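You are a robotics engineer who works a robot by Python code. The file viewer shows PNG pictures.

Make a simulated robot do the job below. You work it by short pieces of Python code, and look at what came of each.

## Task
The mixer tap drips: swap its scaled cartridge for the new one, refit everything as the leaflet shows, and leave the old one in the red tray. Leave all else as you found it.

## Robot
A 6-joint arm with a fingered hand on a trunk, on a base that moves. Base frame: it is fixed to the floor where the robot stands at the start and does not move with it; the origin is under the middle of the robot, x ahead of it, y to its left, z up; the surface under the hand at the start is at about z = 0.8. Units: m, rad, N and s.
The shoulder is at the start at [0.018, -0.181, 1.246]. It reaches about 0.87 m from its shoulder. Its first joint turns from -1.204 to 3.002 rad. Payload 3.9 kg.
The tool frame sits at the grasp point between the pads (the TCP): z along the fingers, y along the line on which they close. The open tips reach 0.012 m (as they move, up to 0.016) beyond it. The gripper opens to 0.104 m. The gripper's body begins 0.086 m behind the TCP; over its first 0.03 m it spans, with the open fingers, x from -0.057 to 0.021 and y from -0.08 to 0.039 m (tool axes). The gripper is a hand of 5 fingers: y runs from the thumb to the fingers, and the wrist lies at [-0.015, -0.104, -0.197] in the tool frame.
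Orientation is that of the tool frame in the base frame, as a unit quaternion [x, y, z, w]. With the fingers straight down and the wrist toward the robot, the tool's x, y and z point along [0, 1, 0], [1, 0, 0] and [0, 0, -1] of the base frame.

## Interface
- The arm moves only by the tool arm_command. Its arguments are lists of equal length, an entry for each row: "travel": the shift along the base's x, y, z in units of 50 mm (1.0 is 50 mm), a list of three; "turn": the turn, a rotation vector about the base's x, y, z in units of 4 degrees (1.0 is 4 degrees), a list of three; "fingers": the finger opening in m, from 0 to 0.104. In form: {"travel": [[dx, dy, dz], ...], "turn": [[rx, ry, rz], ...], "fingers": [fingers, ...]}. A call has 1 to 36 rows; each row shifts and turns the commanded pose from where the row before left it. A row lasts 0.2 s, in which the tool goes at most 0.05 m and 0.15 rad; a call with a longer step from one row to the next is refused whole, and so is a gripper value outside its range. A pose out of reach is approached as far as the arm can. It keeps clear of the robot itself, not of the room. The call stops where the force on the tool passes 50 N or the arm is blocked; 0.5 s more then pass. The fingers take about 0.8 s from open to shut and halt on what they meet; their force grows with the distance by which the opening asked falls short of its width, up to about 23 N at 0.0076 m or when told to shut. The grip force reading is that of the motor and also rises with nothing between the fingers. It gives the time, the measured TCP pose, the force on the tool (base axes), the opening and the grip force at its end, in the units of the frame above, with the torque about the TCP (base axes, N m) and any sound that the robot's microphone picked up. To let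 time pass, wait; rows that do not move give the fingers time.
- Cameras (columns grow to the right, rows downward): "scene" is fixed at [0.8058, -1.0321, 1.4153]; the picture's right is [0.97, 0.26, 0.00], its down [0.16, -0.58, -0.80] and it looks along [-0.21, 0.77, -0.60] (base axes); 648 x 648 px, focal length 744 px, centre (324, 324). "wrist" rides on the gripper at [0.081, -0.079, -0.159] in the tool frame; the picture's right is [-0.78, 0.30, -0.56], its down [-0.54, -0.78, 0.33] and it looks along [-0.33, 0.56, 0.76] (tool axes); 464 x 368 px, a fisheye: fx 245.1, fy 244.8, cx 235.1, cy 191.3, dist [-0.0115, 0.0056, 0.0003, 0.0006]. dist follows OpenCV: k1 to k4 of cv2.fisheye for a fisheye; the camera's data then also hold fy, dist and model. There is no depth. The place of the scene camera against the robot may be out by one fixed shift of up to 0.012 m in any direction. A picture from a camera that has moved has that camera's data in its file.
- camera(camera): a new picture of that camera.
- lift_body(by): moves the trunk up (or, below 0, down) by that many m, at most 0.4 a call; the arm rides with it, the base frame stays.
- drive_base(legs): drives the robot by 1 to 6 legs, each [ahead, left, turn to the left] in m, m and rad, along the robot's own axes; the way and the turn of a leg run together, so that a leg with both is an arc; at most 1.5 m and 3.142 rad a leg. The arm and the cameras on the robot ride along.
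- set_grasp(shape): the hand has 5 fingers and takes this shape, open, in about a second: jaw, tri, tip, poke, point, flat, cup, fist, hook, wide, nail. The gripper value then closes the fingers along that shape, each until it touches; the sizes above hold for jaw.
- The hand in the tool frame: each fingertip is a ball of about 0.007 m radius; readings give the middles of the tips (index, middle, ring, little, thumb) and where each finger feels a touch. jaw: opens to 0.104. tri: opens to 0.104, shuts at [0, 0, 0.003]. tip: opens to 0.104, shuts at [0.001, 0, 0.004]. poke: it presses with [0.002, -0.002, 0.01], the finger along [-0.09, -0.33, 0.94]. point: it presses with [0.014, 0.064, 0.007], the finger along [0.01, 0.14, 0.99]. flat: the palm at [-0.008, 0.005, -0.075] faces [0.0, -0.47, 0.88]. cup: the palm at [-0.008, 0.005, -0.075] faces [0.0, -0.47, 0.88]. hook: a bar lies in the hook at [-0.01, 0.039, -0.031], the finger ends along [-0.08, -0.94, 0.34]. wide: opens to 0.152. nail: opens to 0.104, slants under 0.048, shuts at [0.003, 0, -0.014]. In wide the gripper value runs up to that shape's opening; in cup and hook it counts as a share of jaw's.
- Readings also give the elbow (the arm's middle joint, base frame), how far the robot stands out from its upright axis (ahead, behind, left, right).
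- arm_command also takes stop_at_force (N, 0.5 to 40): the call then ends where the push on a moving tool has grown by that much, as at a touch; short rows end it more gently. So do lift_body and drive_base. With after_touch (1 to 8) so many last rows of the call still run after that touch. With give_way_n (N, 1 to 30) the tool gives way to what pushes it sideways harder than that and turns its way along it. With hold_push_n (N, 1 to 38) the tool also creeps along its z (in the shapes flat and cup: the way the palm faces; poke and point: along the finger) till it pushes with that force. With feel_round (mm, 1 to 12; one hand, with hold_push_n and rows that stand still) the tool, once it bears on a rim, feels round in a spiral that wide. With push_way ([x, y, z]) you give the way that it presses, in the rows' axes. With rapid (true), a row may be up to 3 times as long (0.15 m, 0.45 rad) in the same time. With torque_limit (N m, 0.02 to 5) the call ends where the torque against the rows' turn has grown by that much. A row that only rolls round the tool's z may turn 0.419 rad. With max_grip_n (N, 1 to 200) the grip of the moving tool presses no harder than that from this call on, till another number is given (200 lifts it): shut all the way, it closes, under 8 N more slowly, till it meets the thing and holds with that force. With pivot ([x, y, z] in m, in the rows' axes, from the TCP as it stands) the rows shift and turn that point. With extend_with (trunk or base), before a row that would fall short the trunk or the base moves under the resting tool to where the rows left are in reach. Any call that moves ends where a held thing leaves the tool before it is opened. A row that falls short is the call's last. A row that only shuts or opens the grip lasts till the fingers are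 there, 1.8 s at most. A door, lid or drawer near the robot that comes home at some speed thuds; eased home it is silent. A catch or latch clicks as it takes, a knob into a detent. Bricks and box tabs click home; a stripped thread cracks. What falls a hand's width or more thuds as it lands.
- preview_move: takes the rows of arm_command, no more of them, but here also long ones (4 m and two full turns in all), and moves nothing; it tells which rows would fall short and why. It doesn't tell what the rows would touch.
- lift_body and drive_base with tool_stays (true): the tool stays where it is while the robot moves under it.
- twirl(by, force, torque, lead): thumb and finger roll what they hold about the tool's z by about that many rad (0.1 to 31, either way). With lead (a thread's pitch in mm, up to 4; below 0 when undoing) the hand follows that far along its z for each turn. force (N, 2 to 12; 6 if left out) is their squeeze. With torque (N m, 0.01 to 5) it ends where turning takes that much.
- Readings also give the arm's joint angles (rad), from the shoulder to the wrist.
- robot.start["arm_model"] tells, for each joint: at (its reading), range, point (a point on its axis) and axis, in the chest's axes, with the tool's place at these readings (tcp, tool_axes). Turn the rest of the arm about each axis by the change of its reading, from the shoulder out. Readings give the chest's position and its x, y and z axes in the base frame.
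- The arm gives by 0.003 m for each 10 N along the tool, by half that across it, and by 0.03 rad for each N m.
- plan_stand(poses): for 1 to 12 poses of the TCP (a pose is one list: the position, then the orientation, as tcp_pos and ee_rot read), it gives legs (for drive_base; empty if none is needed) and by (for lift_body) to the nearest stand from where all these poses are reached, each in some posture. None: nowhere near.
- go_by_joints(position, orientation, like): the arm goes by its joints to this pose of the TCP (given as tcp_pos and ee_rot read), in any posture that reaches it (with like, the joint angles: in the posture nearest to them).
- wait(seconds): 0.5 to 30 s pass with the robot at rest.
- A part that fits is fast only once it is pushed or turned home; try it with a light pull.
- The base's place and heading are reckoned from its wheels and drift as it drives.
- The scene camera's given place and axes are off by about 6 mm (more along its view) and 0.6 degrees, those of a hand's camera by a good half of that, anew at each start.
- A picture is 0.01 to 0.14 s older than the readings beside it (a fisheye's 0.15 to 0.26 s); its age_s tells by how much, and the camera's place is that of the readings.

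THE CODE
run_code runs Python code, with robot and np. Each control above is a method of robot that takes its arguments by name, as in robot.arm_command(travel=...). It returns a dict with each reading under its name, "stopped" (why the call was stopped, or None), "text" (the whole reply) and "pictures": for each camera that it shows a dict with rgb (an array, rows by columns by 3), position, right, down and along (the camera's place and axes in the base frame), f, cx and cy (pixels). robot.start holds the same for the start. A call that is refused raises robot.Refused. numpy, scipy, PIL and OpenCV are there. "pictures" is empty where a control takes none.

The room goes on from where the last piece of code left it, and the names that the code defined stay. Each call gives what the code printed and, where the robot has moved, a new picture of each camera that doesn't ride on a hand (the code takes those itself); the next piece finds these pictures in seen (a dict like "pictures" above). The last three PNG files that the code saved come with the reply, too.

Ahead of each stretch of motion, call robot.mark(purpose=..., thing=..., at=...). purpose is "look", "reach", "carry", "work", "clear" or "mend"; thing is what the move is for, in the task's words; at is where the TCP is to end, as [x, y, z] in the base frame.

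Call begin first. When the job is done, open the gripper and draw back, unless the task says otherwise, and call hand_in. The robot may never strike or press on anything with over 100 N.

Request:
begin()

```text
The code runs in /workdir/runs/start0.
clock: 0.0
tcp_pos: [0.4705, -0.3415, 1.0639]
ee_rot: [0.707, 0.707, -0.001, -0.001]
force: [-0.5, 0.6, 0.6]
ft_torque: [0.01, 0.03, -0.01]
gripper_width: 0.1034
grasp_force: 0.1
shape: jaw
fingertips: [[0.0054, 0.0583, 0.0032], [-0.0118, 0.0587, 0.0038], [-0.0278, 0.0586, 0.0004], [-0.0425, 0.0571, -0.0184], [-0.0001, -0.0583, 0.0022]]
joint angles: [-0.304, 2.084, 0.0, 2.222, 1.038, -0.599, 1.213]
elbow: [0.0968, -0.4684, 1.3887]
trunk travel left (down, up): [-0.35, 0.107]
robot x, y, heading: [0.0002, -0.0006, -0.001]
stands out: [0.546, 0.284, 0.284, 0.555]
chest position: [-0.0208, -0.0048, 1.246]
chest axes: [[0.9995, 0.0001, -0.0323], [0.0, 1.0, 0.0036], [0.0323, -0.0036, 0.9995]]
at 0 s; pictures: scene
```

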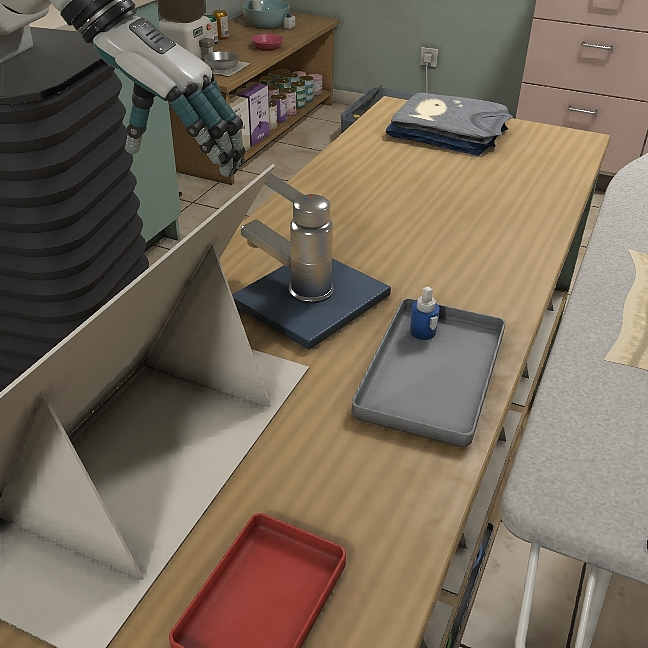

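```python
from PIL import Image
import cv2, json
print({k:(v if k!='pictures' else None) for k,v in robot.start.items()})
s=robot.camera(camera='scene'); w=robot.camera(camera='wrist')
for r in (s,w):
    for k,p in r['pictures'].items():
        print(k,{a:b for a,b in p.items() if a!='rgb'})
W=w['pictures']['wrist']; S=s['pictures']['scene']
Image.fromarray(W['rgb']).resize((464*2,368*2),Image.LANCZOS).save('w.png')
Image.fromarray(S['rgb'][150:400,210:520]).resize((310*4,250*4),Image.LANCZOS).save('s.png')
```

```text
{'stopped': None, 'text': 'clock: 0.0\ntcp_pos: [0.4705, -0.3415, 1.0639]\nee_rot: [0.707, 0.707, -0.001, -0.001]\nforce: [-0.5, 0.6, 0.6]\nft_torque: [0.01, 0.03, -0.01]\ngripper_width: 0.1034\ngrasp_force: 0.1\nshape: jaw\nfingertips: [[0.0054, 0.0583, 0.0032], [-0.0118, 0.0587, 0.0038], [-0.0278, 0.0586, 0.0004], [-0.0425, 0.0571, -0.0184], [-0.0001, -0.0583, 0.0022]]\njoint angles: [-0.304, 2.084, 0.0, 2.222, 1.038, -0.599, 1.213]\nelbow: [0.0968, -0.4684, 1.3887]\ntrunk travel left (down, up): [-0.35, 0.107]\nrobot x, y, heading: [0.0002, -0.0006, -0.001]\nstands out: [0.546, 0.284, 0.284, 0.555]\nchest position: [-0.0208, -0.0048, 1.246]\nchest axes: [[0.9995, 0.0001, -0.0323], [0.0, 1.0, 0.0036], [0.0323, -0.0036, 0.9995]]', 'clock': 0.0, 'tcp_pos': [0.4705, -0.3415, 1.0639], 'ee_rot': [0.707, 0.707, -0.001, -0.001], 'force': [-0.5, 0.6, 0.6], 'ft_torque': [0.01, 0.03, -0.01], 'gripper_width': 0.1034, 'grasp_force': 0.1, 'shape': 'jaw', 'fingertips': [[0.0054, 0.0583, 0.0032], [-0.0118, 0.0587, 0.0038], [-0.0278, 0.0586, 0.0004], [-0.0425, 0.0571, -0.0184], [-0.0001, -0.0583, 0.0022]], 'joint angles': [-0.304, 2.084, 0.0, 2.222, 1.038, -0.599, 1.213], 'elbow': [0.0968, -0.4684, 1.3887], 'trunk travel left (down, up)': [-0.35, 0.107], 'robot x, y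, heading': [0.0002, -0.0006, -0.001], 'stands out': [0.546, 0.284, 0.284, 0.555], 'chest position': [-0.0208, -0.0048, 1.246], 'chest axes': [[0.9995, 0.0001, -0.0323], [0.0, 1.0, 0.0036], [0.0323, -0.0036, 0.9995]], 'pictures': None, 'arm_model': {'at': [-0.30299, 2.08375, 0.0, 2.22163, 1.03847, -0.59935, 1.21335], 'range': [[-1.15192, 2.96706], [-0.40143, 2.56563], [0.0, 0.0], [0.03491, 2.51327], [-2.86234, 2.86234], [-2.00713, 2.00713], [-3.00197, 3.00197]], 'point': [[0.0392, -0.1071, 0.0014], [0.0392, -0.1768, 0.0017], [0.0537, -0.2632, 0.0485], [0.116, -0.4647, 0.1489], [0.2018, -0.4343, 0.104], [0.3852, -0.3473, 0.0327], [0.4197, -0.3475, -0.0102]], 'axis': [[-0.0001, -1.0, 0.0036], [-0.9546, 0.0012, 0.2978], [0.0, 0.0, 0.0], [0.2595, 0.4937, 0.83], [0.671, 0.5259, -0.5227], [0.7302, -0.3461, 0.5891], [0.6268, -0.0041, -0.7792]], 'slides': [False, False, False, False, False, False, False], 'tcp': [0.4958, -0.3334, -0.1613], 'tool_axes': [[-0.0006, 1.0, -0.0057], [0.9995, 0.0008, 0.0316], [0.0316, -0.0057, -0.9995]]}}
scene {'position': array([ 0.8058, -1.0321,  1.4153]), 'right': array([0.9657, 0.2596, 0.    ]), 'down': array([ 0.1551, -0.5771, -0.8018]), 'along': array([-0.2081,  0.7744, -0.5975]), 'f': 744.2, 'cx': 324.0, 'cy': 324.0, 'age_s': 0.089}
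wrist {'position': array([ 0.3923, -0.259 ,  1.2247]), 'right': array([ 0.297 , -0.7757,  0.5568]), 'down': array([-0.7762, -0.5358, -0.3324]), 'along': array([ 0.5562, -0.3334, -0.7613]), 'f': 245.1, 'cx': 235.1, 'cy': 191.3, 'fy': 244.8, 'dist': array([-0.0115,  0.0056,  0.0003,  0.0006]), 'model': 'fisheye', 'age_s': 0.158}
at 0 s; pictures: w.png, s.png
```

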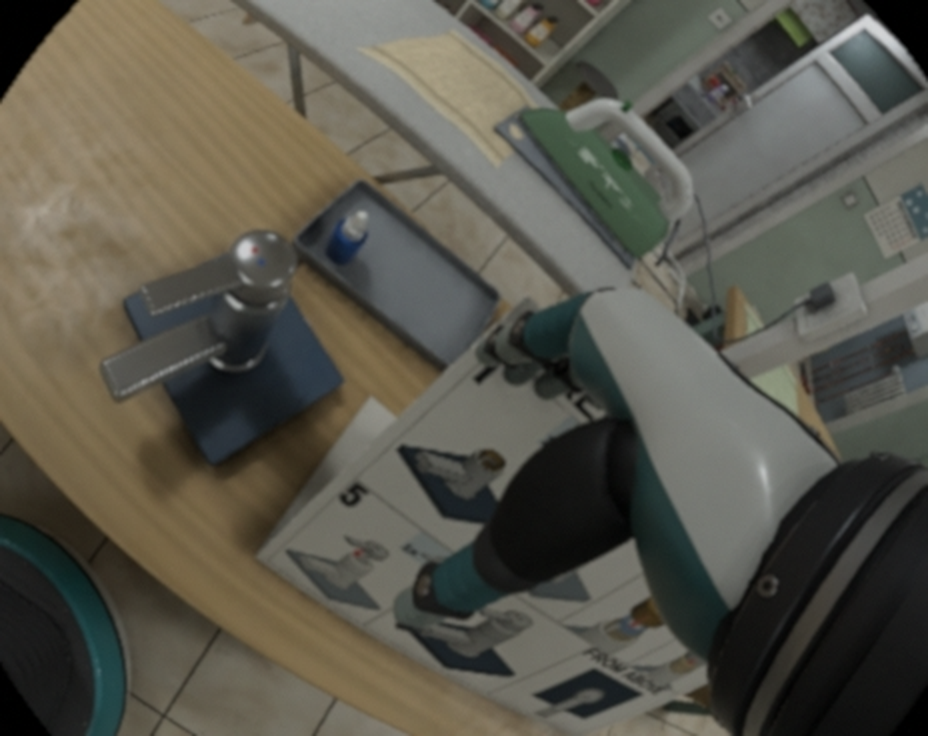

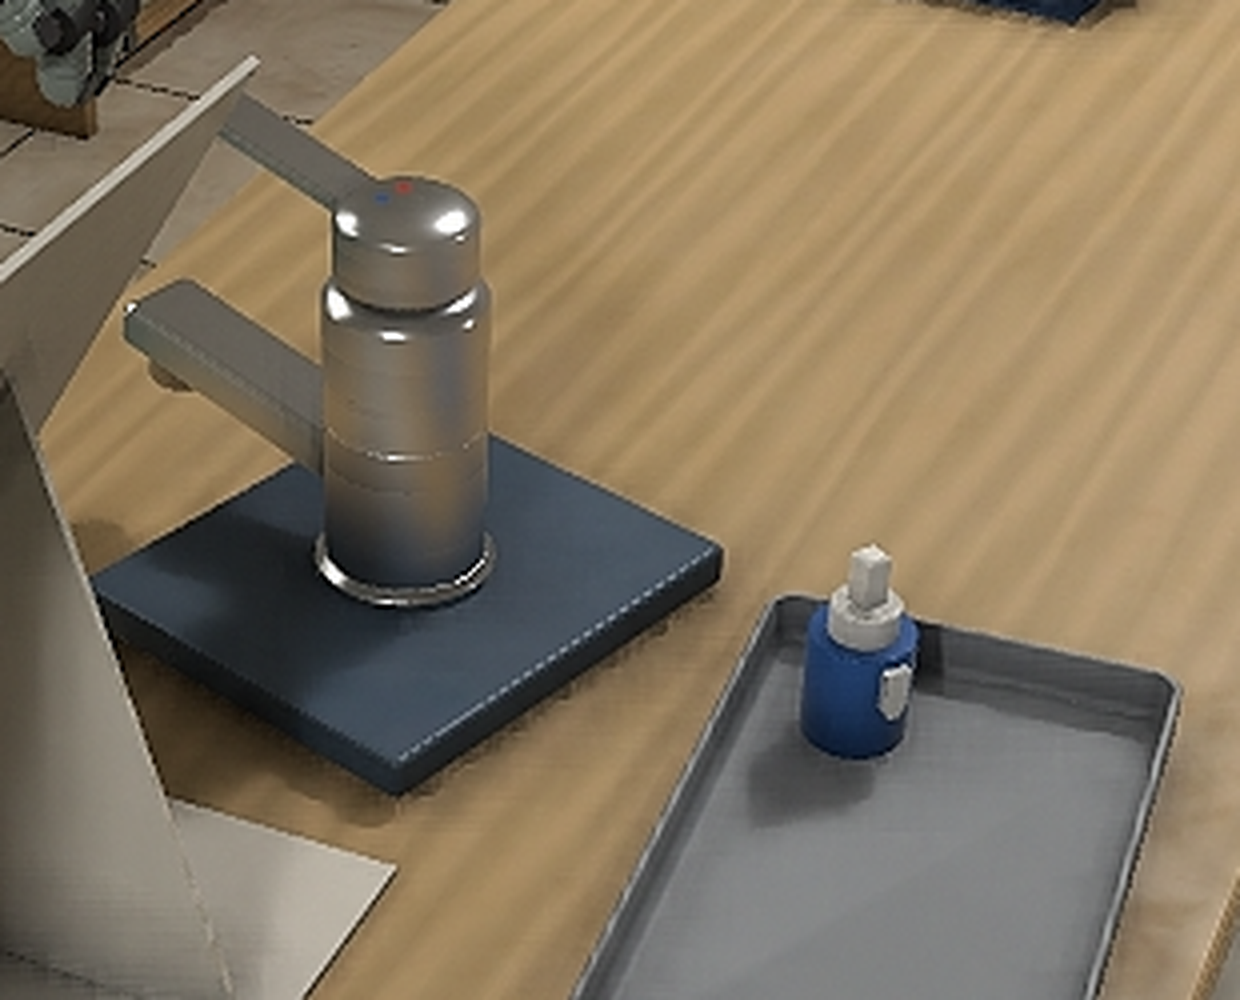

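```python
from scipy.spatial.transform import Rotation as Rot, Slerp
from scipy.optimize import least_squares
np.set_printoptions(precision=4,suppress=True,linewidth=150)
def ray(P,u,v):
    if P.get('model')=='fisheye':
        x=(u-P['cx'])/P['f']; y=(v-P['cy'])/P['fy']; td=np.hypot(x,y); k=P['dist']; t=td
        for _ in range(10): t=td/(1+k[0]*t**2+k[1]*t**4+k[2]*t**6+k[3]*t**8)
        d=np.array([x/td*np.sin(t),y/td*np.sin(t),np.cos(t)]) if td>1e-9 else np.array([0,0,1.])
    else:
        d=np.array([(u-P['cx'])/P['f'],(v-P['cy'])/P['f'],1.])
    d=d[0]*P['right']+d[1]*P['down']+d[2]*P['along']
    return np.array(P['position']),d/np.linalg.norm(d)
def proj(P,X):
    X=np.asarray(X,float); D=X-P['position']
    x=D@P['right'];y=D@P['down'];z=D@P['along']
    if P.get('model')=='fisheye':
        r=np.hypot(x,y)+1e-12; t=np.arctan2(r,z); k=P['dist']; td=t*(1+k[0]*t**2+k[1]*t**4+k[2]*t**6+k[3]*t**8)
        return np.stack([P['cx']+P['f']*td*x/r,P['cy']+P['fy']*td*y/r],-1)
    return np.stack([P['cx']+P['f']*x/z,P['cy']+P['f']*y/z],-1)
def onz(P,u,v,z):
    o,d=ray(P,u,v); return o+d*(z-o[2])/d[2]
def tri(*obs):
    A=np.zeros((3,3));b=np.zeros(3);rs=[]
    for P,u,v in obs:
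        o,d=ray(P,u,v);M=np.eye(3)-np.outer(d,d);A+=M;b+=M@o;rs.append((o,M))
    X=np.linalg.solve(A,b)
    return X,[round(float(np.linalg.norm(M@(X-o))),4) for o,M in rs]
S0,W0=S,W
sc=lambda x,y:(S0,210+(x+.5)/4-.5,150+(y+.5)/4-.5)
wc=lambda x,y:(W0,(x+.5)/2-.5,(y+.5)/2-.5)
print('red dot',tri(sc(403,187),wc(255,249)))
print('blue dot',tri(sc(382,198),wc(261,262)))
print('stem top',tri(sc(870,553),wc(360,215)))
print('plate corner near',tri(sc(398,765),wc(216,461)),tri(sc(398,765),wc(341,380)))
print('plate corner right',tri(sc(720,548),wc(341,380)))
print('stand base corner',tri(sc(396,867),wc(372,397)))
print('leaflet top corner',tri(sc(255,60),wc(528,300)))
print('tray corner',tri(sc(785,597),wc(296,242)),tri(sc(1178,680),wc(362,182)))
for n,(u,v) in dict(red1=(257,514),red2=(346,548),red3=(170,640),g1=(352,410),g2=(470,440)).items(): print(n,onz(S0,u,v,0.82))
for n,(u,v) in dict(b1=(309,366),b2=(107,647),t1=(610,135),t2=(418,647),t3=(384,97)).items(): print(n,onz(S0,u,v,0.8))
print('leaflet bottom', onz(*wc(258,556),0.8))
```

```text
red dot (array([ 0.565 , -0.2041,  0.9765]), [0.0003, 0.0003])
blue dot (array([ 0.5602, -0.2122,  0.9759]), [0.0004, 0.0004])
stem top (array([ 0.7283, -0.2379,  0.8862]), [0.0, 0.0])
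plate corner near (array([ 0.531 , -0.2339,  0.7447]), [0.0381, 0.0381]) (array([ 0.5961, -0.3123,  0.832 ]), [0.0037, 0.0037])
plate corner right (array([ 0.6366, -0.2855,  0.8745]), [0.0571, 0.0571])
stand base corner (array([ 0.6053, -0.3477,  0.82  ]), [0.0035, 0.0035])
leaflet top corner (array([ 0.5617, -0.3356,  1.0773]), [0.0014, 0.0014])
tray corner (array([ 0.6968, -0.2   ,  0.8374]), [0.0009, 0.0009]) (array([ 0.8289, -0.2104,  0.8339]), [0.0019, 0.0019])
red1 [ 0.6162 -0.5841  0.82  ]
red2 [ 0.7115 -0.6004  0.82  ]
red3 [ 0.5887 -0.7302  0.82  ]
g1 [ 0.6731 -0.4132  0.82  ]
g2 [ 0.8104 -0.4262  0.82  ]
b1 [ 0.5963 -0.327   0.8   ]
b2 [ 0.5309 -0.7404  0.8   ]
t1 [0.9989 0.5625 0.8   ]
t2 [ 0.7936 -0.6698  0.8   ]
t3 [0.4963 0.6614 0.8   ]
leaflet bottom [ 0.43   -0.3202  0.8   ]
at 0 s; pictures: none, as the robot has not moved
```

```python
AM=robot.start['arm_model']
CAM_T=np.array([0.081,-0.079,-0.159])
R0=Rot.from_quat(robot.start['ee_rot']); p0=np.array(robot.start['tcp_pos'])
CAM_T=R0.inv().apply(W0['position']-p0)
CAM_R=R0.inv().apply(np.array([W0['right'],W0['down'],W0['along']]))
print(CAM_T,CAM_R)
def wcam(p,R):
    P=dict(W0); P['position']=p+R.apply(CAM_T); P['right'],P['down'],P['along']=R.apply(CAM_R); return P
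def fk(q,st):
    C=np.array(st['chest axes']).T; c=np.array(st['chest position'])
    Rr=np.eye(3);t=np.zeros(3); pts=[]
    for i in range(7):
        a=np.array(AM['axis'][i]); pt=np.array(AM['point'][i]); pts.append(c+C@(Rr@pt+t))
        if np.linalg.norm(a)<.5: continue
        Ri=Rot.from_rotvec(a/np.linalg.norm(a)*(q[i]-AM['at'][i])).as_matrix()
        t=t+Rr@(pt-Ri@pt); Rr=Rr@Ri
    p=c+C@(Rr@np.array(AM['tcp'])+t); M=C@Rr@np.array(AM['tool_axes']).T
    return p,Rot.from_matrix(M),np.array(pts)
print(fk(robot.start['joint angles'],robot.start)[0],fk(robot.start['joint angles'],robot.start)[1].as_quat())
RNG=np.array(AM['range']); IDX=[0,1,3,4,5,6]
def ik(p,R,q0,st):
    q0=np.array(q0,float)
    def f(x):
        q=np.zeros(7);q[IDX]=x; pp,RR,_=fk(q,st)
        return np.r_[pp-p,0.2*(RR*R.inv()).as_rotvec()]
    r=least_squares(f,np.clip(q0[IDX],RNG[IDX,0]+1e-3,RNG[IDX,1]-1e-3),bounds=(RNG[IDX,0],RNG[IDX,1]))
    q=np.zeros(7);q[IDX]=r.x
    return q,float(np.linalg.norm(r.fun))
poly=np.array([(395,600),(420,565),(470,545),(530,460),(560,420),(500,385),(478,350),(520,305),(600,285),(660,295),(840,455),(928,460),(928,736),(715,736),(710,660),(660,620),(635,540),(540,590),(440,630),(400,625)])/2
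mask=np.full((368,464),255,np.uint8); cv2.fillPoly(mask,[poly.astype(np.int32)],0)
yy,xx=np.mgrid[:368,:464]; mask[np.hypot(xx-235,yy-191)>268]=0; mask[0]=mask[-1]=0; mask[:,0]=mask[:,-1]=0
sd=cv2.distanceTransform(mask,cv2.DIST_L2,5)-cv2.distanceTransform(255-mask,cv2.DIST_L2,5)
from scipy.ndimage import map_coordinates
LT=np.array([0.5617,-0.3356,1.0773]); LB=np.array([0.428,-0.316,0.812]); LU=np.array([-0.156,-0.988,0])
G=np.array([LT+(LB-LT)*b+LU*0.42*a for a in np.linspace(0,1,7) for b in np.linspace(0,1,5)])
LN=np.cross(LB-LT,LU); LN/=np.linalg.norm(LN); print(LN)
from scipy.optimize import minimize
def cost(x):
    p=x[:3];R=Rot.from_rotvec(x[3:])*R0; P=wcam(p,R); uv=proj(P,G)
    uc=np.clip(uv,[0,0],[463,367]); d=map_coordinates(sd,[uc[:,1],uc[:,0]],order=1)-np.linalg.norm(uv-uc,axis=1)
    D=P['position']-G; dist=np.linalg.norm(D,axis=1); res=(D@LN)/dist**3
    hp=p+R.apply([[0.006,0.066,0.01],[-0.05,0.066,0],[0,-0.066,0.01],[-0.058,0.07,-0.1]])
    cl=((hp-LT)@LN).min()
    return np.sum(np.maximum(0,2-d)**2)*0.002-np.mean(np.log(np.maximum(res,1e-3)))+0.15*np.linalg.norm(x[3:])**2+2000*max(0,0.05-cl)**2+2000*max(0,0.9-hp[:,2].min())**2
best=[]
rng=np.random.default_rng(0)
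for i in range(12):
    x0=np.r_[np.array([0.3,-0.55,1.0])+rng.normal(0,.04,3),rng.normal(0,.5,3)]
    r=minimize(cost,x0,method='Nelder-Mead',options=dict(maxiter=2500,xatol=1e-3,fatol=1e-3))
    R=Rot.from_rotvec(r.x[3:])*R0; q,e=ik(r.x[:3],R,robot.start['joint angles'],robot.start)
    print(round(r.fun,3),r.x,wcam(r.x[:3],R)['position'],q,round(e,4)); best.append((r.fun,r.x))
```

```text
[ 0.0825 -0.0787 -0.1606] [[-0.7757  0.2954 -0.5576]
 [-0.5358 -0.7753  0.3346]
 [-0.3334  0.5584  0.7597]]
[ 0.4693 -0.3374  1.0671] [ 0.7064  0.7078 -0.0014  0.0003]
[-0.8802  0.139   0.4538]
1.94 [ 0.3738 -0.6152  1.0219  0.0612 -0.247   0.1521] [ 0.2475 -0.5576  1.1616] [-0.3142  1.726   0.      1.0269  2.738  -0.9789 -1.1101] 0.0495
-1.553 [ 0.3233 -0.5026  1.0974 -0.6821 -0.3167  0.0205] [ 0.2085 -0.3488  1.1415] [-0.1404  1.0253  0.      2.4988 -0.1229 -1.744   0.3548] 0.0884
-1.484 [ 0.3243 -0.604   1.1326 -0.065  -0.3963 -0.075 ] [ 0.1979 -0.5047  1.2462] [ 0.29    1.6593  0.      1.0784  2.1126 -1.3202 -0.5912] 0.1218
-1.327 [ 0.2808 -0.738   0.9266  0.5088 -0.2338  0.2057] [ 0.1583 -0.759   1.0794] [ 0.4468  1.3079  0.      0.3131  2.0452 -1.5209 -1.2348] 0.049
-1.585 [ 0.3228 -0.5967  1.1187 -0.3906 -0.3302  0.1102] [ 0.1916 -0.4769  1.2037] [ 0.3805  1.5744  0.      1.4669  1.5913 -1.3825 -0.396 ] 0.1355
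1.812 [ 0.3037 -0.6378  0.9235  0.4587 -0.2306  0.2356] [ 0.1802 -0.6536  1.0762] [-0.1572  1.4058  0.      0.7386  2.6415 -1.3341 -1.2134] 0.0
-1.241 [ 0.3635 -0.7679  1.0486  0.4175 -0.6812  0.1861] [ 0.1872 -0.7655  1.1363] [ 0.7153  1.3512  0.      0.278   2.207  -1.4282 -1.2668] 0.0481
-1.143 [ 0.4513 -0.5731  1.1561 -0.5969 -0.2491  1.4362] [ 0.2888 -0.6097  1.2613] [-0.1734  2.0452  0.      1.2785  2.6745 -1.1363 -2.0804] 0.0
-1.52 [ 0.3773 -0.5207  1.1392 -0.7686 -0.0019  0.2717] [ 0.2657 -0.3728  1.206 ] [ 0.2789  1.2876  0.      2.2344  0.674  -1.739  -0.0279] 0.0477
-1.697 [ 0.2665 -0.6437  0.9389  0.3278 -0.475  -0.3728] [ 0.1443 -0.5732  1.0763] [-0.183   1.3486  0.      0.4834  2.8623 -1.281  -1.1316] 0.084
-1.353 [ 0.3959 -0.5943  1.1688 -0.2561  0.085  -0.1072] [ 0.342  -0.466   1.3081] [ 0.4499  1.4984  0.      1.7354  1.2216 -1.5477  0.1338] 0.017
-1.572 [ 0.4034 -0.4884  1.1127 -1.0076  0.0249  0.3231] [ 0.2855 -0.3339  1.1442] [ 0.0585  1.1699  0.      2.3484  0.2971 -1.6298 -0.1252] 0.0128
at 0 s; pictures: none, as the robot has not moved
```

```python
q0=np.array(robot.start['joint angles'])
def costq(x):
    q=np.zeros(7);q[IDX]=x; p,R,pts=fk(q,robot.start)
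    return cost(np.r_[p,(R*R0.inv()).as_rotvec()])+0.08*np.sum((q-q0)**2)+100*np.sum(np.maximum(0,RNG[IDX,0]+.15-x)**2+np.maximum(0,x-RNG[IDX,1]+.15)**2)
best=[]
for i in range(12):
    x0=q0[IDX]+rng.normal(0,.4,6)
    r=minimize(costq,x0,method='Nelder-Mead',options=dict(maxiter=1500,xatol=1e-2,fatol=1e-3))
    q=np.zeros(7);q[IDX]=r.x; p,R,pts=fk(q,robot.start)
    print(round(r.fun,3),p,(R*R0.inv()).as_rotvec(),wcam(p,R)['position'],q); best.append((r.fun,p,R,q))
best.sort(key=lambda t:t[0])
ims=[]
for b in best[:4]:
    im=cv2.cvtColor(mask,cv2.COLOR_GRAY2RGB)
    for u,v in proj(wcam(b[1],b[2]),G): cv2.circle(im,(int(u),int(v)),3,(255,0,0),-1)
    ims.append(im)
Image.fromarray(np.vstack([np.hstack(ims[:2]),np.hstack(ims[2:])])).save('plan.png')
```

```text
-1.097 [ 0.4425 -0.4501  1.1223] [-0.728  -0.0276  0.3577] [ 0.3197 -0.3152  1.1964] [ 0.0758  1.4942  0.      2.3008  0.7491 -1.3305  0.1789]
-0.9 [ 0.4668 -0.3426  1.1224] [-0.687  -0.0772  0.4045] [ 0.3347 -0.2186  1.1996] [-0.2749  2.2631  0.      2.3751  0.6841 -0.8505  0.9691]
-0.905 [ 0.3964 -0.4297  1.0299] [-0.1614  0.0375 -1.1827] [ 0.4608 -0.31    1.1724] [-0.4732  2.2622  0.      2.2797  1.1381 -1.2701  2.2932]
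0.857 [ 0.4733 -0.2928  1.1247] [-0.3343 -0.1193  0.0924] [ 0.3689 -0.1721  1.2401] [-0.2776  2.4337  0.      2.3623  0.7431 -0.697   1.5387]
8.963 [ 0.39   -0.3576  0.9246] [ 0.6261 -0.6073 -0.7136] [ 0.2652 -0.2998  1.0655] [-0.8291  1.186   0.      2.0942 -0.8483 -0.7333  2.8586]
16.338 [ 0.429  -0.4345  1.0218] [-0.2443 -0.0726 -0.3407] [ 0.3788 -0.2939  1.1502] [-0.2569  1.5392  0.      2.2748  0.5542 -1.2466  1.205 ]
0.107 [ 0.5095 -0.3669  1.21  ] [-0.2354 -0.3132 -0.3517] [ 0.4288 -0.2234  1.3181] [-0.152   2.3678  0.      2.2343  0.8341 -0.8616  1.7301]
4.596 [ 0.4816 -0.1981  1.231 ] [ 1.1401  0.0879 -1.0881] [ 0.4296 -0.2701  1.4067] [-0.0192  2.4539  0.      2.3848  1.3572 -0.2685  2.8742]
-1.245 [ 0.4134 -0.4862  1.153 ] [-0.7178  0.1345  0.0371] [ 0.347  -0.3174  1.2296] [ 0.0153  1.806   0.      2.2592  0.905  -1.4015  0.5422]
5.344 [ 0.4205 -0.3359  1.049 ] [-0.734   0.2328  0.6342] [ 0.3053 -0.2144  1.1526] [-0.4402  2.4247  0.      2.4022  0.8719 -0.7955  0.7839]
-0.02 [ 0.5169 -0.3972  1.2365] [-0.1295 -0.2827 -0.3768] [ 0.4387 -0.2658  1.3606] [-0.0821  2.3166  0.      2.1188  1.0526 -0.7653  1.5283]
-0.476 [ 0.4824 -0.343   1.1697] [-0.3218 -0.0457  0.1759] [ 0.3802 -0.2301  1.2945] [-0.1443  2.3995  0.      2.2218  1.2472 -0.5872  0.9496]
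at 0 s; pictures: plan.png
```

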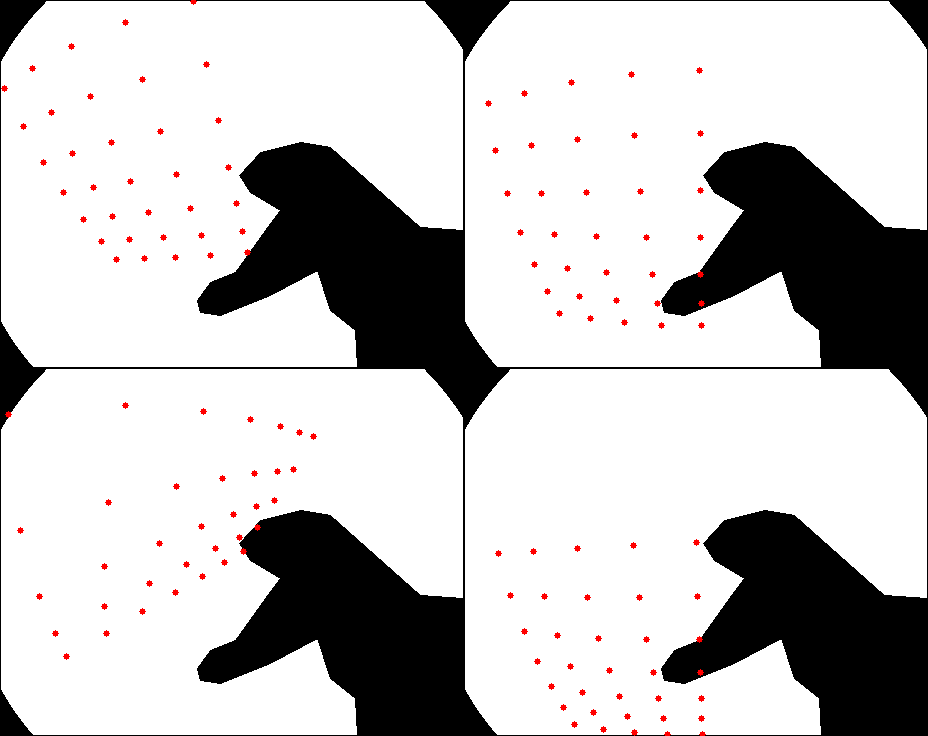

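```python
from scipy.optimize import differential_evolution
import time
def cost2(p,R):
    P=wcam(p,R); uv=proj(P,G)
    uc=np.clip(uv,[0,0],[463,367]); d=map_coordinates(sd,[uc[:,1],uc[:,0]],order=1)-np.linalg.norm(uv-uc,axis=1)
    D=P['position']-G; dist=np.linalg.norm(D,axis=1); res=(D@LN)/dist**3
    hp=p+R.apply([[0.006,0.066,0.01],[-0.05,0.066,0],[0,-0.066,0.01],[-0.058,0.07,-0.1]])
    cl=((hp-LT)@LN).min()
    return np.sum(np.maximum(0,-d))*0.01-np.mean(np.log(np.maximum(res,1e-3)))+2000*max(0,0.05-cl)**2+2000*max(0,0.88-hp[:,2].min())**2
def costq(x,wt):
    q=np.zeros(7);q[IDX]=x; p,R,pts=fk(q,robot.start)
    return cost2(p,R)+wt*np.sum((q-q0)**2)
best=[];t=time.time()
for wt in (0.01,0.03,0.06,0.1):
    r=differential_evolution(costq,list(zip(RNG[IDX,0]+.12,RNG[IDX,1]-.12)),args=(wt,),maxiter=120,popsize=14,seed=1,tol=1e-3,polish=False,x0=q0[IDX])
    q=np.zeros(7);q[IDX]=r.x; p,R,pts=fk(q,robot.start)
    print(round(cost2(p,R),3),p,(R*R0.inv()).as_rotvec(),wcam(p,R)['position'],q,time.time()-t); best.append((r.fun,p,R,q))
ims=[]
for b in best[:4]:
    im=cv2.cvtColor(mask,cv2.COLOR_GRAY2RGB)
    for u,v in proj(wcam(b[1],b[2]),G): cv2.circle(im,(int(u),int(v)),3,(255,0,0),-1)
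    ims.append(im)
Image.fromarray(np.vstack([np.hstack(ims[:2]),np.hstack(ims[2:])])).save('plan.png')
```

```text
-1.828 [ 0.4221 -0.6724  1.0674] [-0.2728 -0.7609  0.7074] [ 0.228  -0.6674  1.1001] [ 0.1542  1.4718  0.      0.7852  2.7207 -1.2439 -1.9703] 7.042707443237305
-1.784 [ 0.4298 -0.4514  1.0964] [-1.1658 -0.0536  0.4993] [ 0.2841 -0.3192  1.105 ] [-0.2291  1.3937  0.      2.3906  0.1612 -1.3372  0.0196] 13.840919733047485
-1.507 [ 0.3681 -0.63    0.9866] [ 1.0142  0.4683 -1.6135] [ 0.3869 -0.7293  1.1556] [-0.201   1.6153  0.      1.1564  2.0772 -1.2279  1.3289] 21.262096643447876
-1.512 [ 0.367  -0.4488  1.0487] [ 0.3502  0.5875 -0.9247] [ 0.4506 -0.4359  1.2265] [-0.0982  1.8274  0.      1.8982  1.7977 -1.3361  1.2904] 29.89175820350647
at 0 s; pictures: plan.png
```

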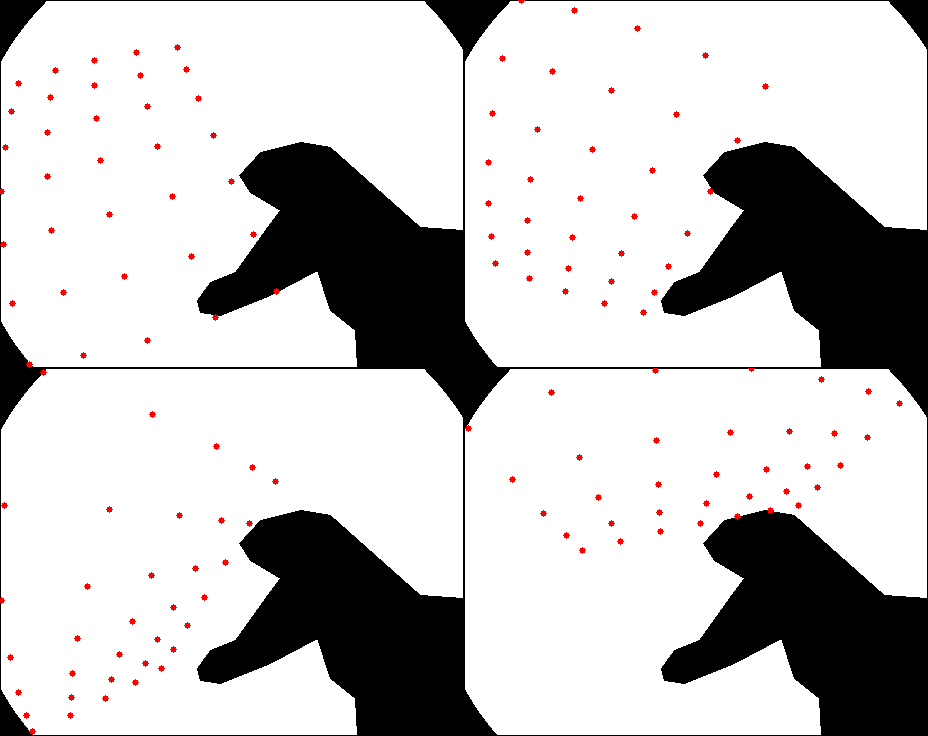

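```python
ST=dict(robot.start)
def cur(): return np.array(ST['tcp_pos']),Rot.from_quat(ST['ee_rot'])
CMD=[p0.copy(),R0]; FW=[0.104]
def rows_from(poses,start=None):
    p,R=start if start is not None else CMD; tr=[];tu=[]
    for pp,RR in poses:
        tr.append(((np.array(pp)-p)/0.05).tolist()); tu.append((np.degrees((RR*R.inv()).as_rotvec())/4).tolist()); p,R=np.array(pp),RR
    return tr,tu
def path(wps,v=0.035,w=0.12,blend=0.03,start=None,ease=True):
    """smooth poses through waypoints [(p,R),...]"""
    st=start if start is not None else CMD
    ps=[np.array(st[0])]+[np.array(a[0],float) for a in wps]; Rs=[st[1]]+[a[1] for a in wps]
    L=[max(np.linalg.norm(ps[i+1]-ps[i])/v,(Rs[i+1]*Rs[i].inv()).magnitude()/w,1e-4) for i in range(len(wps))]
    s=np.r_[0,np.cumsum(L)]; T=s[-1]
    sl=Slerp(s,Rot.concatenate(Rs)); P=np.array(ps)
    n=max(1,int(np.ceil(T+(1.2 if ease and T>1 else 0))))
    wt=np.ones(n)
    if ease and n>=3: wt[0]=wt[-1]=0.45
    ss=np.cumsum(wt)/wt.sum()*T; out=[]
    for x in ss:
        h=max(0,min(blend/v,x,T-x)); xs=np.linspace(x-h,x+h,9)
        out.append((np.array([np.interp(xs,s,P[:,k]).mean() for k in range(3)]),sl(min(x,T))))
    return out
def show(r,keys=('stopped','clock','tcp_pos','ee_rot','force','ft_torque','gripper_width','grasp_force','joint angles')):
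    print({k:r.get(k) for k in keys})
    for l in r['text'].split('\n'):
        if not any(l.startswith(k) for k in ('clock','tcp_pos','ee_rot','force:','ft_torque','gripper_width','grasp_force','shape','joint angles','elbow','trunk','robot x','stands','chest','fingertips')): print('  >',l)
def run(poses,f=None,**kw):
    tr,tu=rows_from(poses); n=len(tr)
    if f is None: fs=[FW[0]]*n
    elif np.isscalar(f): fs=[float(f)]*n
    else: fs=[float(x) for x in f]
    r=robot.arm_command(travel=tr,turn=tu,fingers=fs,**kw)
    ST.update(r); FW[0]=fs[-1]
    p,R=cur()
    if r['stopped'] or any(k in kw for k in ('hold_push_n','give_way_n')) : CMD[:]=[p,R]
    else: CMD[:]=[np.array(poses[-1][0]),poses[-1][1]]
    show(r); print('  err',p-poses[-1][0],np.degrees((R*poses[-1][1].inv()).as_rotvec()))
    return r
def prev(poses,start=None):
    tr,tu=rows_from(poses,start); r=robot.preview_move(travel=tr,turn=tu,fingers=[FW[0]]*len(tr)); print(r['text']); return r
HP=np.array([[0.006,0.066,0.01],[-0.05,0.066,0],[0,-0.066,0.01],[-0.058,0.074,-0.05],[0.024,0.074,-0.05],[-0.058,0.04,-0.1]])
pl,Rl=best[1][1],best[1][2]
pl=pl+np.array([-0.01,-0.04,-0.005])
print(ik(pl,Rl,best[1][3],ST))
ps=path([(pl,Rl)])
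for p,R in ps: 
    print(p,round(((p+R.apply(HP)-LT)@LN).min(),3),ik(p,R,q0,ST))
print(((p0+R0.apply(HP)-LT)@LN).min())
prev(ps)
```

```text
(array([-0.1129,  1.1827,  0.    ,  2.3126,  0.1272, -1.3938, -0.2198]), 0.01860193280434439)
[ 0.4684 -0.3477  1.065 ] 0.01 (array([-0.3008,  2.0606,  0.    ,  2.2183,  1.0216, -0.6334,  1.1627]), 9.288301119078997e-09)
[ 0.4638 -0.3614  1.0676] 0.015 (array([-0.2789,  2.0251,  0.    ,  2.2369,  0.9739, -0.7195,  1.0784]), 1.4495204750606827e-09)
[ 0.4591 -0.3752  1.0701] 0.019 (array([-0.2586,  1.9801,  0.    ,  2.2565,  0.9178, -0.808 ,  0.9901]), 3.324812537109903e-12)
[ 0.4545 -0.3889  1.0726] 0.024 (array([-0.2392,  1.9234,  0.    ,  2.2765,  0.8543, -0.899 ,  0.8936]), 2.9803507398722113e-09)
[ 0.4498 -0.4027  1.0751] 0.027 (array([-0.2195,  1.8525,  0.    ,  2.2962,  0.7834, -0.9924,  0.7845]), 4.854807726556407e-12)
[ 0.4452 -0.4165  1.0777] 0.031 (array([-0.1974,  1.7633,  0.    ,  2.3144,  0.7047, -1.088 ,  0.6568]), 6.092890920545314e-09)
[ 0.4405 -0.4302  1.0802] 0.034 (array([-0.168 ,  1.6479,  0.    ,  2.3299,  0.6169, -1.1862,  0.5006]), 2.80391465804251e-10)
[ 0.4359 -0.444   1.0827] 0.038 (array([-0.1165,  1.4824,  0.    ,  2.3409,  0.5161, -1.2951,  0.2898]), 6.313425073628875e-09)
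[ 0.4312 -0.4577  1.0852] 0.041 (array([-0.0029,  1.2049,  0.    ,  2.3388,  0.3806, -1.4452, -0.0394]), 0.002083324681176525)
[ 0.4266 -0.4715  1.0877] 0.044 (array([-0.0428,  1.1911,  0.    ,  2.3326,  0.279 , -1.4329, -0.1226]), 0.008369589601232581)
[ 0.4219 -0.4852  1.0903] 0.048 (array([-0.0897,  1.1837,  0.    ,  2.3204,  0.1748, -1.4083, -0.1932]), 0.015286497335798876)
[ 0.4198 -0.4914  1.0914] 0.049 (array([-0.1129,  1.1827,  0.    ,  2.3126,  0.1272, -1.3938, -0.2198]), 0.018601932804695496)
0.008245808795810525
would fall short: row 9, 10, 11, 12 (row 9: the arm can't take that pose from this posture; short by 0.007 m and 0.052 rad; the last pose is in reach with the trunk moved by 0.1 m; with extend_with the robot looks for a place from which the rows are in reach)
fingertips at the last pose, as now bent (base frame): [[0.469, -0.468, 1.075], [0.476, -0.473, 1.089], [0.481, -0.475, 1.106], [0.479, -0.463, 1.127], [0.367, -0.515, 1.106]]
at 0 s; pictures: scene
```

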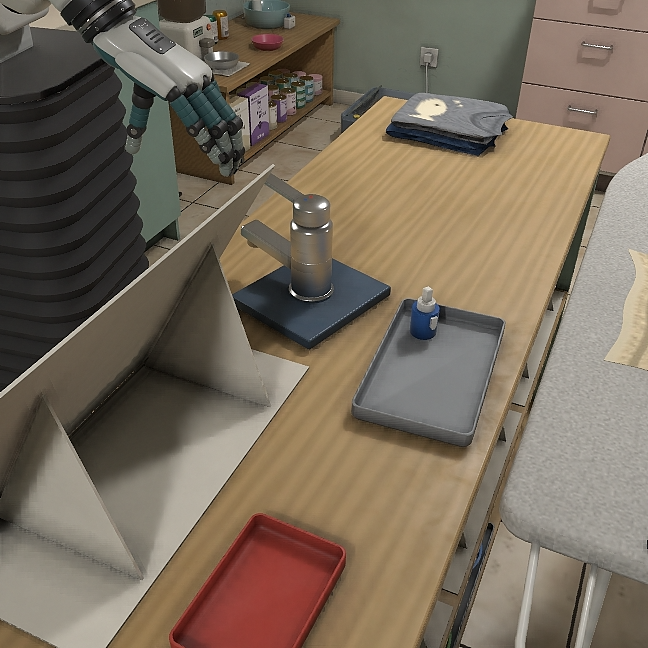

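```python
b=list(zip(RNG[IDX,0]+.12,RNG[IDX,1]-.1)); b[1]=(1.45,2.4); b[3]=(-1.0,1.2); b[5]=(-1.2,1.3)
r=differential_evolution(costq,b,args=(0.02,),maxiter=120,popsize=14,seed=2,tol=1e-3,polish=False)
ql=np.zeros(7);ql[IDX]=r.x; pl,Rl,pts=fk(ql,ST)
print(round(cost2(pl,Rl),3),pl,(Rl*R0.inv()).as_rotvec(),wcam(pl,Rl)['position'],ql)
im=cv2.cvtColor(mask,cv2.COLOR_GRAY2RGB)
for u,v in proj(wcam(pl,Rl),G): cv2.circle(im,(int(u),int(v)),3,(255,0,0),-1)
Image.fromarray(im).save('plan.png')
ps=path([(pl,Rl)])
for p,R in ps: 
    print(p,round(((p+R.apply(HP)-LT)@LN).min(),3),ik(p,R,q0,ST))
r=prev(ps)
```

```text
-1.895 [ 0.4197 -0.6683  1.055 ] [-0.3194 -0.7739  0.6862] [ 0.2249 -0.6566  1.0817] [-0.5365  1.5112  0.      0.8796  0.2971  1.1403  0.6214]
[ 0.4682 -0.3564  1.0635] 0.008 (array([-0.2557,  1.9377,  0.    ,  2.2112,  1.0237, -0.6671,  1.0676]), 3.527036644298293e-10)
[ 0.4631 -0.3894  1.0626] 0.009 (array([ 0.0467,  1.4164,  0.    ,  2.1932,  1.0115, -1.0584,  0.5958]), 0.002739284454675515)
[ 0.4579 -0.4224  1.0617] 0.011 (array([ 0.0422,  1.4437,  0.    ,  2.1085,  1.0674, -0.9914,  0.4418]), 0.024105323532619908)
[ 0.4528 -0.4554  1.0608] 0.014 (array([ 0.0382,  1.4872,  0.    ,  1.9914,  1.2102, -0.8959,  0.2242]), 0.04324147073071229)
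[ 0.4477 -0.4884  1.0599] 0.017 (array([ 0.0156,  1.5694,  0.    ,  1.8089,  1.5652, -0.7594, -0.1699]), 0.05772510833269754)
[ 0.4425 -0.5214  1.059 ] 0.021 (array([-0.158 ,  1.7499,  0.    ,  1.4889,  2.4676, -0.631 , -1.0437]), 0.061705849192745646)
[ 0.4374 -0.5544  1.0581] 0.026 (array([-0.2269,  1.741 ,  0.    ,  1.2553,  2.8623, -0.7694, -1.5363]), 0.05609172218875242)
[ 0.4323 -0.5874  1.0572] 0.032 (array([-0.1511,  1.6506,  0.    ,  1.1205,  2.8623, -0.9087, -1.7063]), 0.04564705755088022)
[ 0.4271 -0.6205  1.0563] 0.038 (array([-0.0742,  1.5748,  0.    ,  0.9838,  2.8623, -1.0392, -1.8659]), 0.03161026823561529)
[ 0.422  -0.6535  1.0554] 0.044 (array([-0.0011,  1.5153,  0.    ,  0.8528,  2.8623, -1.1523, -2.012 ]), 0.014015643690263441)
[ 0.4197 -0.6683  1.055 ] 0.047 (array([ 0.0292,  1.494 ,  0.    ,  0.7976,  2.8623, -1.196 , -2.0729]), 0.005010188807981971)
would fall short: row 2, 3, 4, 5, 6, 7, 8, 9, 10, 11 (row 2: the arm can't take that pose from this posture; short by 0.006 m and 0.017 rad; another posture of the arm reaches the last pose; with extend_with the robot looks for a place from which the rows are in reach)
fingertips at the last pose, as now bent (base frame): [[0.449, -0.623, 1.083], [0.458, -0.635, 1.092], [0.462, -0.647, 1.103], [0.454, -0.66, 1.123], [0.39, -0.706, 1.025]]
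at 0 s; pictures: scene, plan.png
```

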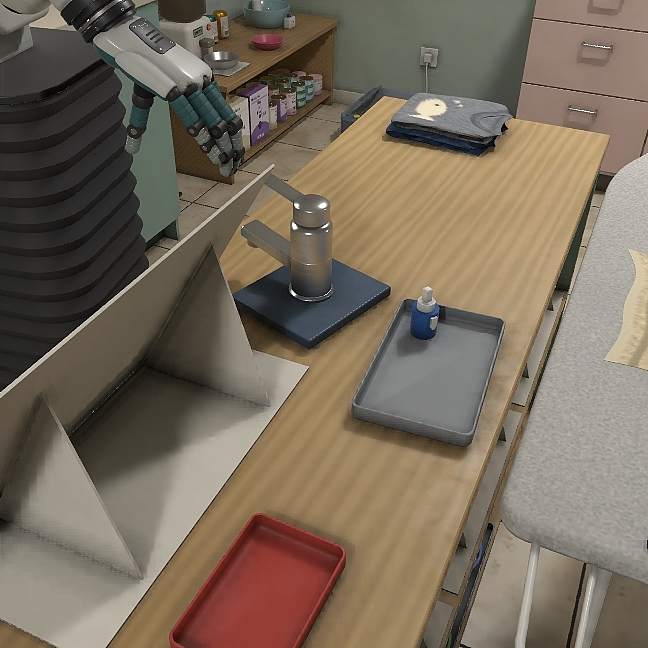

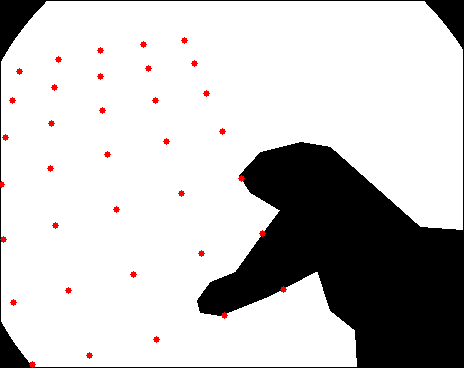

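```python
b[4]=(-1.85,-0.4); b[1]=(1.5,2.4)
r=differential_evolution(costq,b,args=(0.02,),maxiter=120,popsize=14,seed=2,tol=1e-3,polish=False)
ql=np.zeros(7);ql[IDX]=r.x; pl,Rl,pts=fk(ql,ST)
print(round(cost2(pl,Rl),3),pl,(Rl*R0.inv()).as_rotvec(),wcam(pl,Rl)['position'],ql)
im=cv2.cvtColor(mask,cv2.COLOR_GRAY2RGB)
for u,v in proj(wcam(pl,Rl),G): cv2.circle(im,(int(u),int(v)),3,(255,0,0),-1)
Image.fromarray(im).save('plan.png')
ps=path([(pl,Rl)])
for p,R in ps: 
    print(p,round(((p+R.apply(HP)-LT)@LN).min(),3),ik(p,R,q0,ST))
r=prev(ps)
```

```text
-1.807 [ 0.4182 -0.4403  1.0717] [-1.232  -0.1584  0.3954] [ 0.2762 -0.3049  1.055 ] [-0.5085  1.5008  0.      2.385  -0.1834 -1.3167  0.3834]
[ 0.4685 -0.3452  1.0642] 0.01 (array([-0.3069,  2.0636,  0.    ,  2.2234,  1.    , -0.6332,  1.1908]), 6.9504110231439234e-09)
[ 0.4641 -0.3535  1.0649] 0.015 (array([-0.3004,  2.0392,  0.    ,  2.2526,  0.9134, -0.7174,  1.164 ]), 6.769759516780662e-10)
[ 0.4597 -0.3618  1.0655] 0.02 (array([-0.299 ,  2.0121,  0.    ,  2.2818,  0.8278, -0.8018,  1.1298]), 2.602346298270016e-13)
[ 0.4553 -0.3702  1.0662] 0.023 (array([-0.3028,  1.9813,  0.    ,  2.3101,  0.7413, -0.8859,  1.088 ]), 8.735306910441999e-11)
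[ 0.4509 -0.3785  1.0668] 0.026 (array([-0.3123,  1.9462,  0.    ,  2.3368,  0.6525, -0.969 ,  1.0384]), 3.732597224542016e-09)
[ 0.4465 -0.3868  1.0675] 0.029 (array([-0.3275,  1.9061,  0.    ,  2.3609,  0.5598, -1.0497,  0.9802]), 5.838624259998473e-14)
[ 0.4421 -0.3951  1.0682] 0.033 (array([-0.3486,  1.8609,  0.    ,  2.3815,  0.4617, -1.1255,  0.9133]), 1.980177119590358e-12)
[ 0.4377 -0.4034  1.0688] 0.036 (array([-0.3752,  1.8106,  0.    ,  2.3973,  0.3572, -1.1939,  0.8372]), 2.0796021453808324e-11)
[ 0.4334 -0.4117  1.0695] 0.039 (array([-0.4062,  1.7551,  0.    ,  2.4073,  0.2458, -1.2514,  0.7522]), 3.769735257683989e-11)
[ 0.429  -0.42    1.0701] 0.042 (array([-0.4397,  1.6937,  0.    ,  2.4104,  0.1275, -1.2945,  0.6585]), 2.2005223679497943e-11)
[ 0.4246 -0.4283  1.0708] 0.045 (array([-0.4728,  1.6249,  0.    ,  2.4059,  0.0035, -1.3198,  0.5556]), 7.461732038630312e-10)
[ 0.4202 -0.4366  1.0714] 0.048 (array([-0.5002,  1.5439,  0.    ,  2.3933, -0.1248, -1.3235,  0.441 ]), 1.1039996792902548e-08)
[ 0.4182 -0.4403  1.0717] 0.049 (array([-0.5085,  1.5008,  0.    ,  2.385 , -0.1834, -1.3167,  0.3834]), 6.975402246047893e-09)
every row is in reach
fingertips at the last pose, as now bent (base frame): [[0.471, -0.418, 1.063], [0.475, -0.423, 1.078], [0.478, -0.424, 1.096], [0.473, -0.412, 1.116], [0.364, -0.462, 1.08]]
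at 0 s; pictures: scene, plan.png
```

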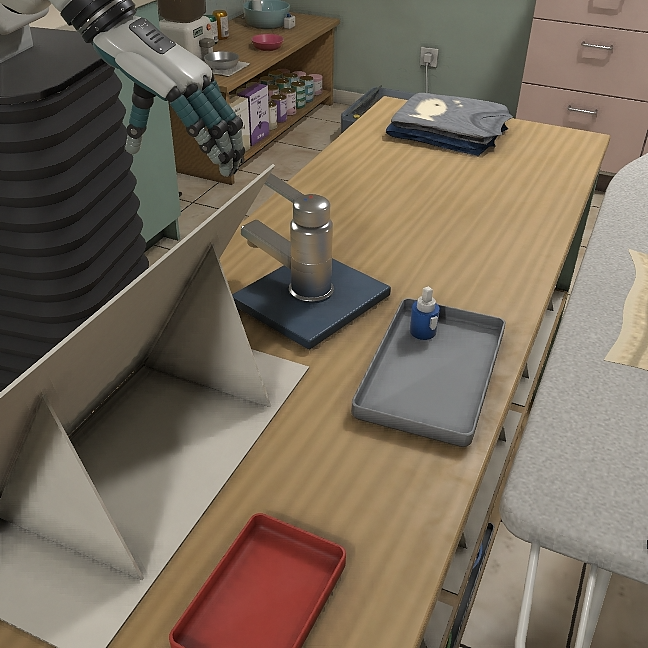

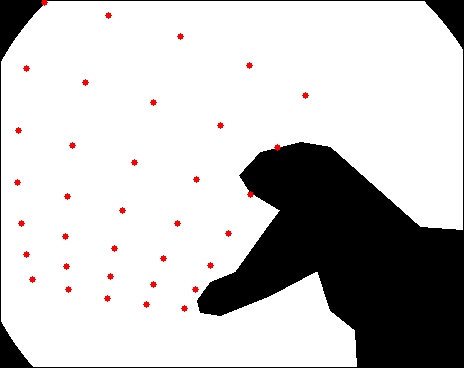

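```python
robot.mark(purpose='look',thing='leaflet',at=pl.tolist())
r=run(ps)
def grab(cam='wrist',n=8):
    Ps=[robot.camera(camera=cam)['pictures'][cam] for _ in range(n+1)][1:]
    P=dict(Ps[-1]); P['rgb']=np.mean([x['rgb'].astype(np.float32) for x in Ps],0); return P
def u8(a): return np.clip(a,0,255).astype(np.uint8)
def save(P,name,box=None,k=2,gain=1.0):
    a=P['rgb']
    if box: a=a[box[1]:box[3],box[0]:box[2]]
    Image.fromarray(u8(a*gain)).resize((int(a.shape[1]*k),int(a.shape[0]*k)),Image.LANCZOS).save(name)
def rect(P,o,ex,ey,w,h,res):
    a,b=np.meshgrid(np.arange(int(w/res))*res,np.arange(int(h/res))*res)
    X=o+a[...,None]*ex+b[...,None]*ey; uv=proj(P,X).astype(np.float32)
    return cv2.remap(P['rgb'].astype(np.float32),uv[...,0],uv[...,1],cv2.INTER_LANCZOS4)
W1=grab(); save(W1,'w.png',k=3)
LD=(LB-LT)-LU*((LB-LT)@LU); LD/=np.linalg.norm(LD)
Image.fromarray(u8(rect(W1,LT-0.02*LU-0.02*LD,LU,LD,0.5,0.35,0.00035)*1.3)).save('leaf.png')
```

```text
{'stopped': None, 'clock': 3.7, 'tcp_pos': [0.4177, -0.4395, 1.0752], 'ee_rot': [0.432, 0.693, -0.354, 0.457], 'force': [0.4, 0.0, 0.8], 'ft_torque': [-0.01, -0.02, 0.0], 'gripper_width': 0.1034, 'grasp_force': 0.0, 'joint angles': [-0.503, 1.525, 0.0, 2.405, -0.166, -1.337, 0.393]}
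  > joints allow a turn about the tool's z of: [0.873, -1.571]
  err [-0.0005  0.0008  0.0035] [0.0292 0.0703 0.1337]
at 4 s; pictures: scene, w.png, leaf.png
```

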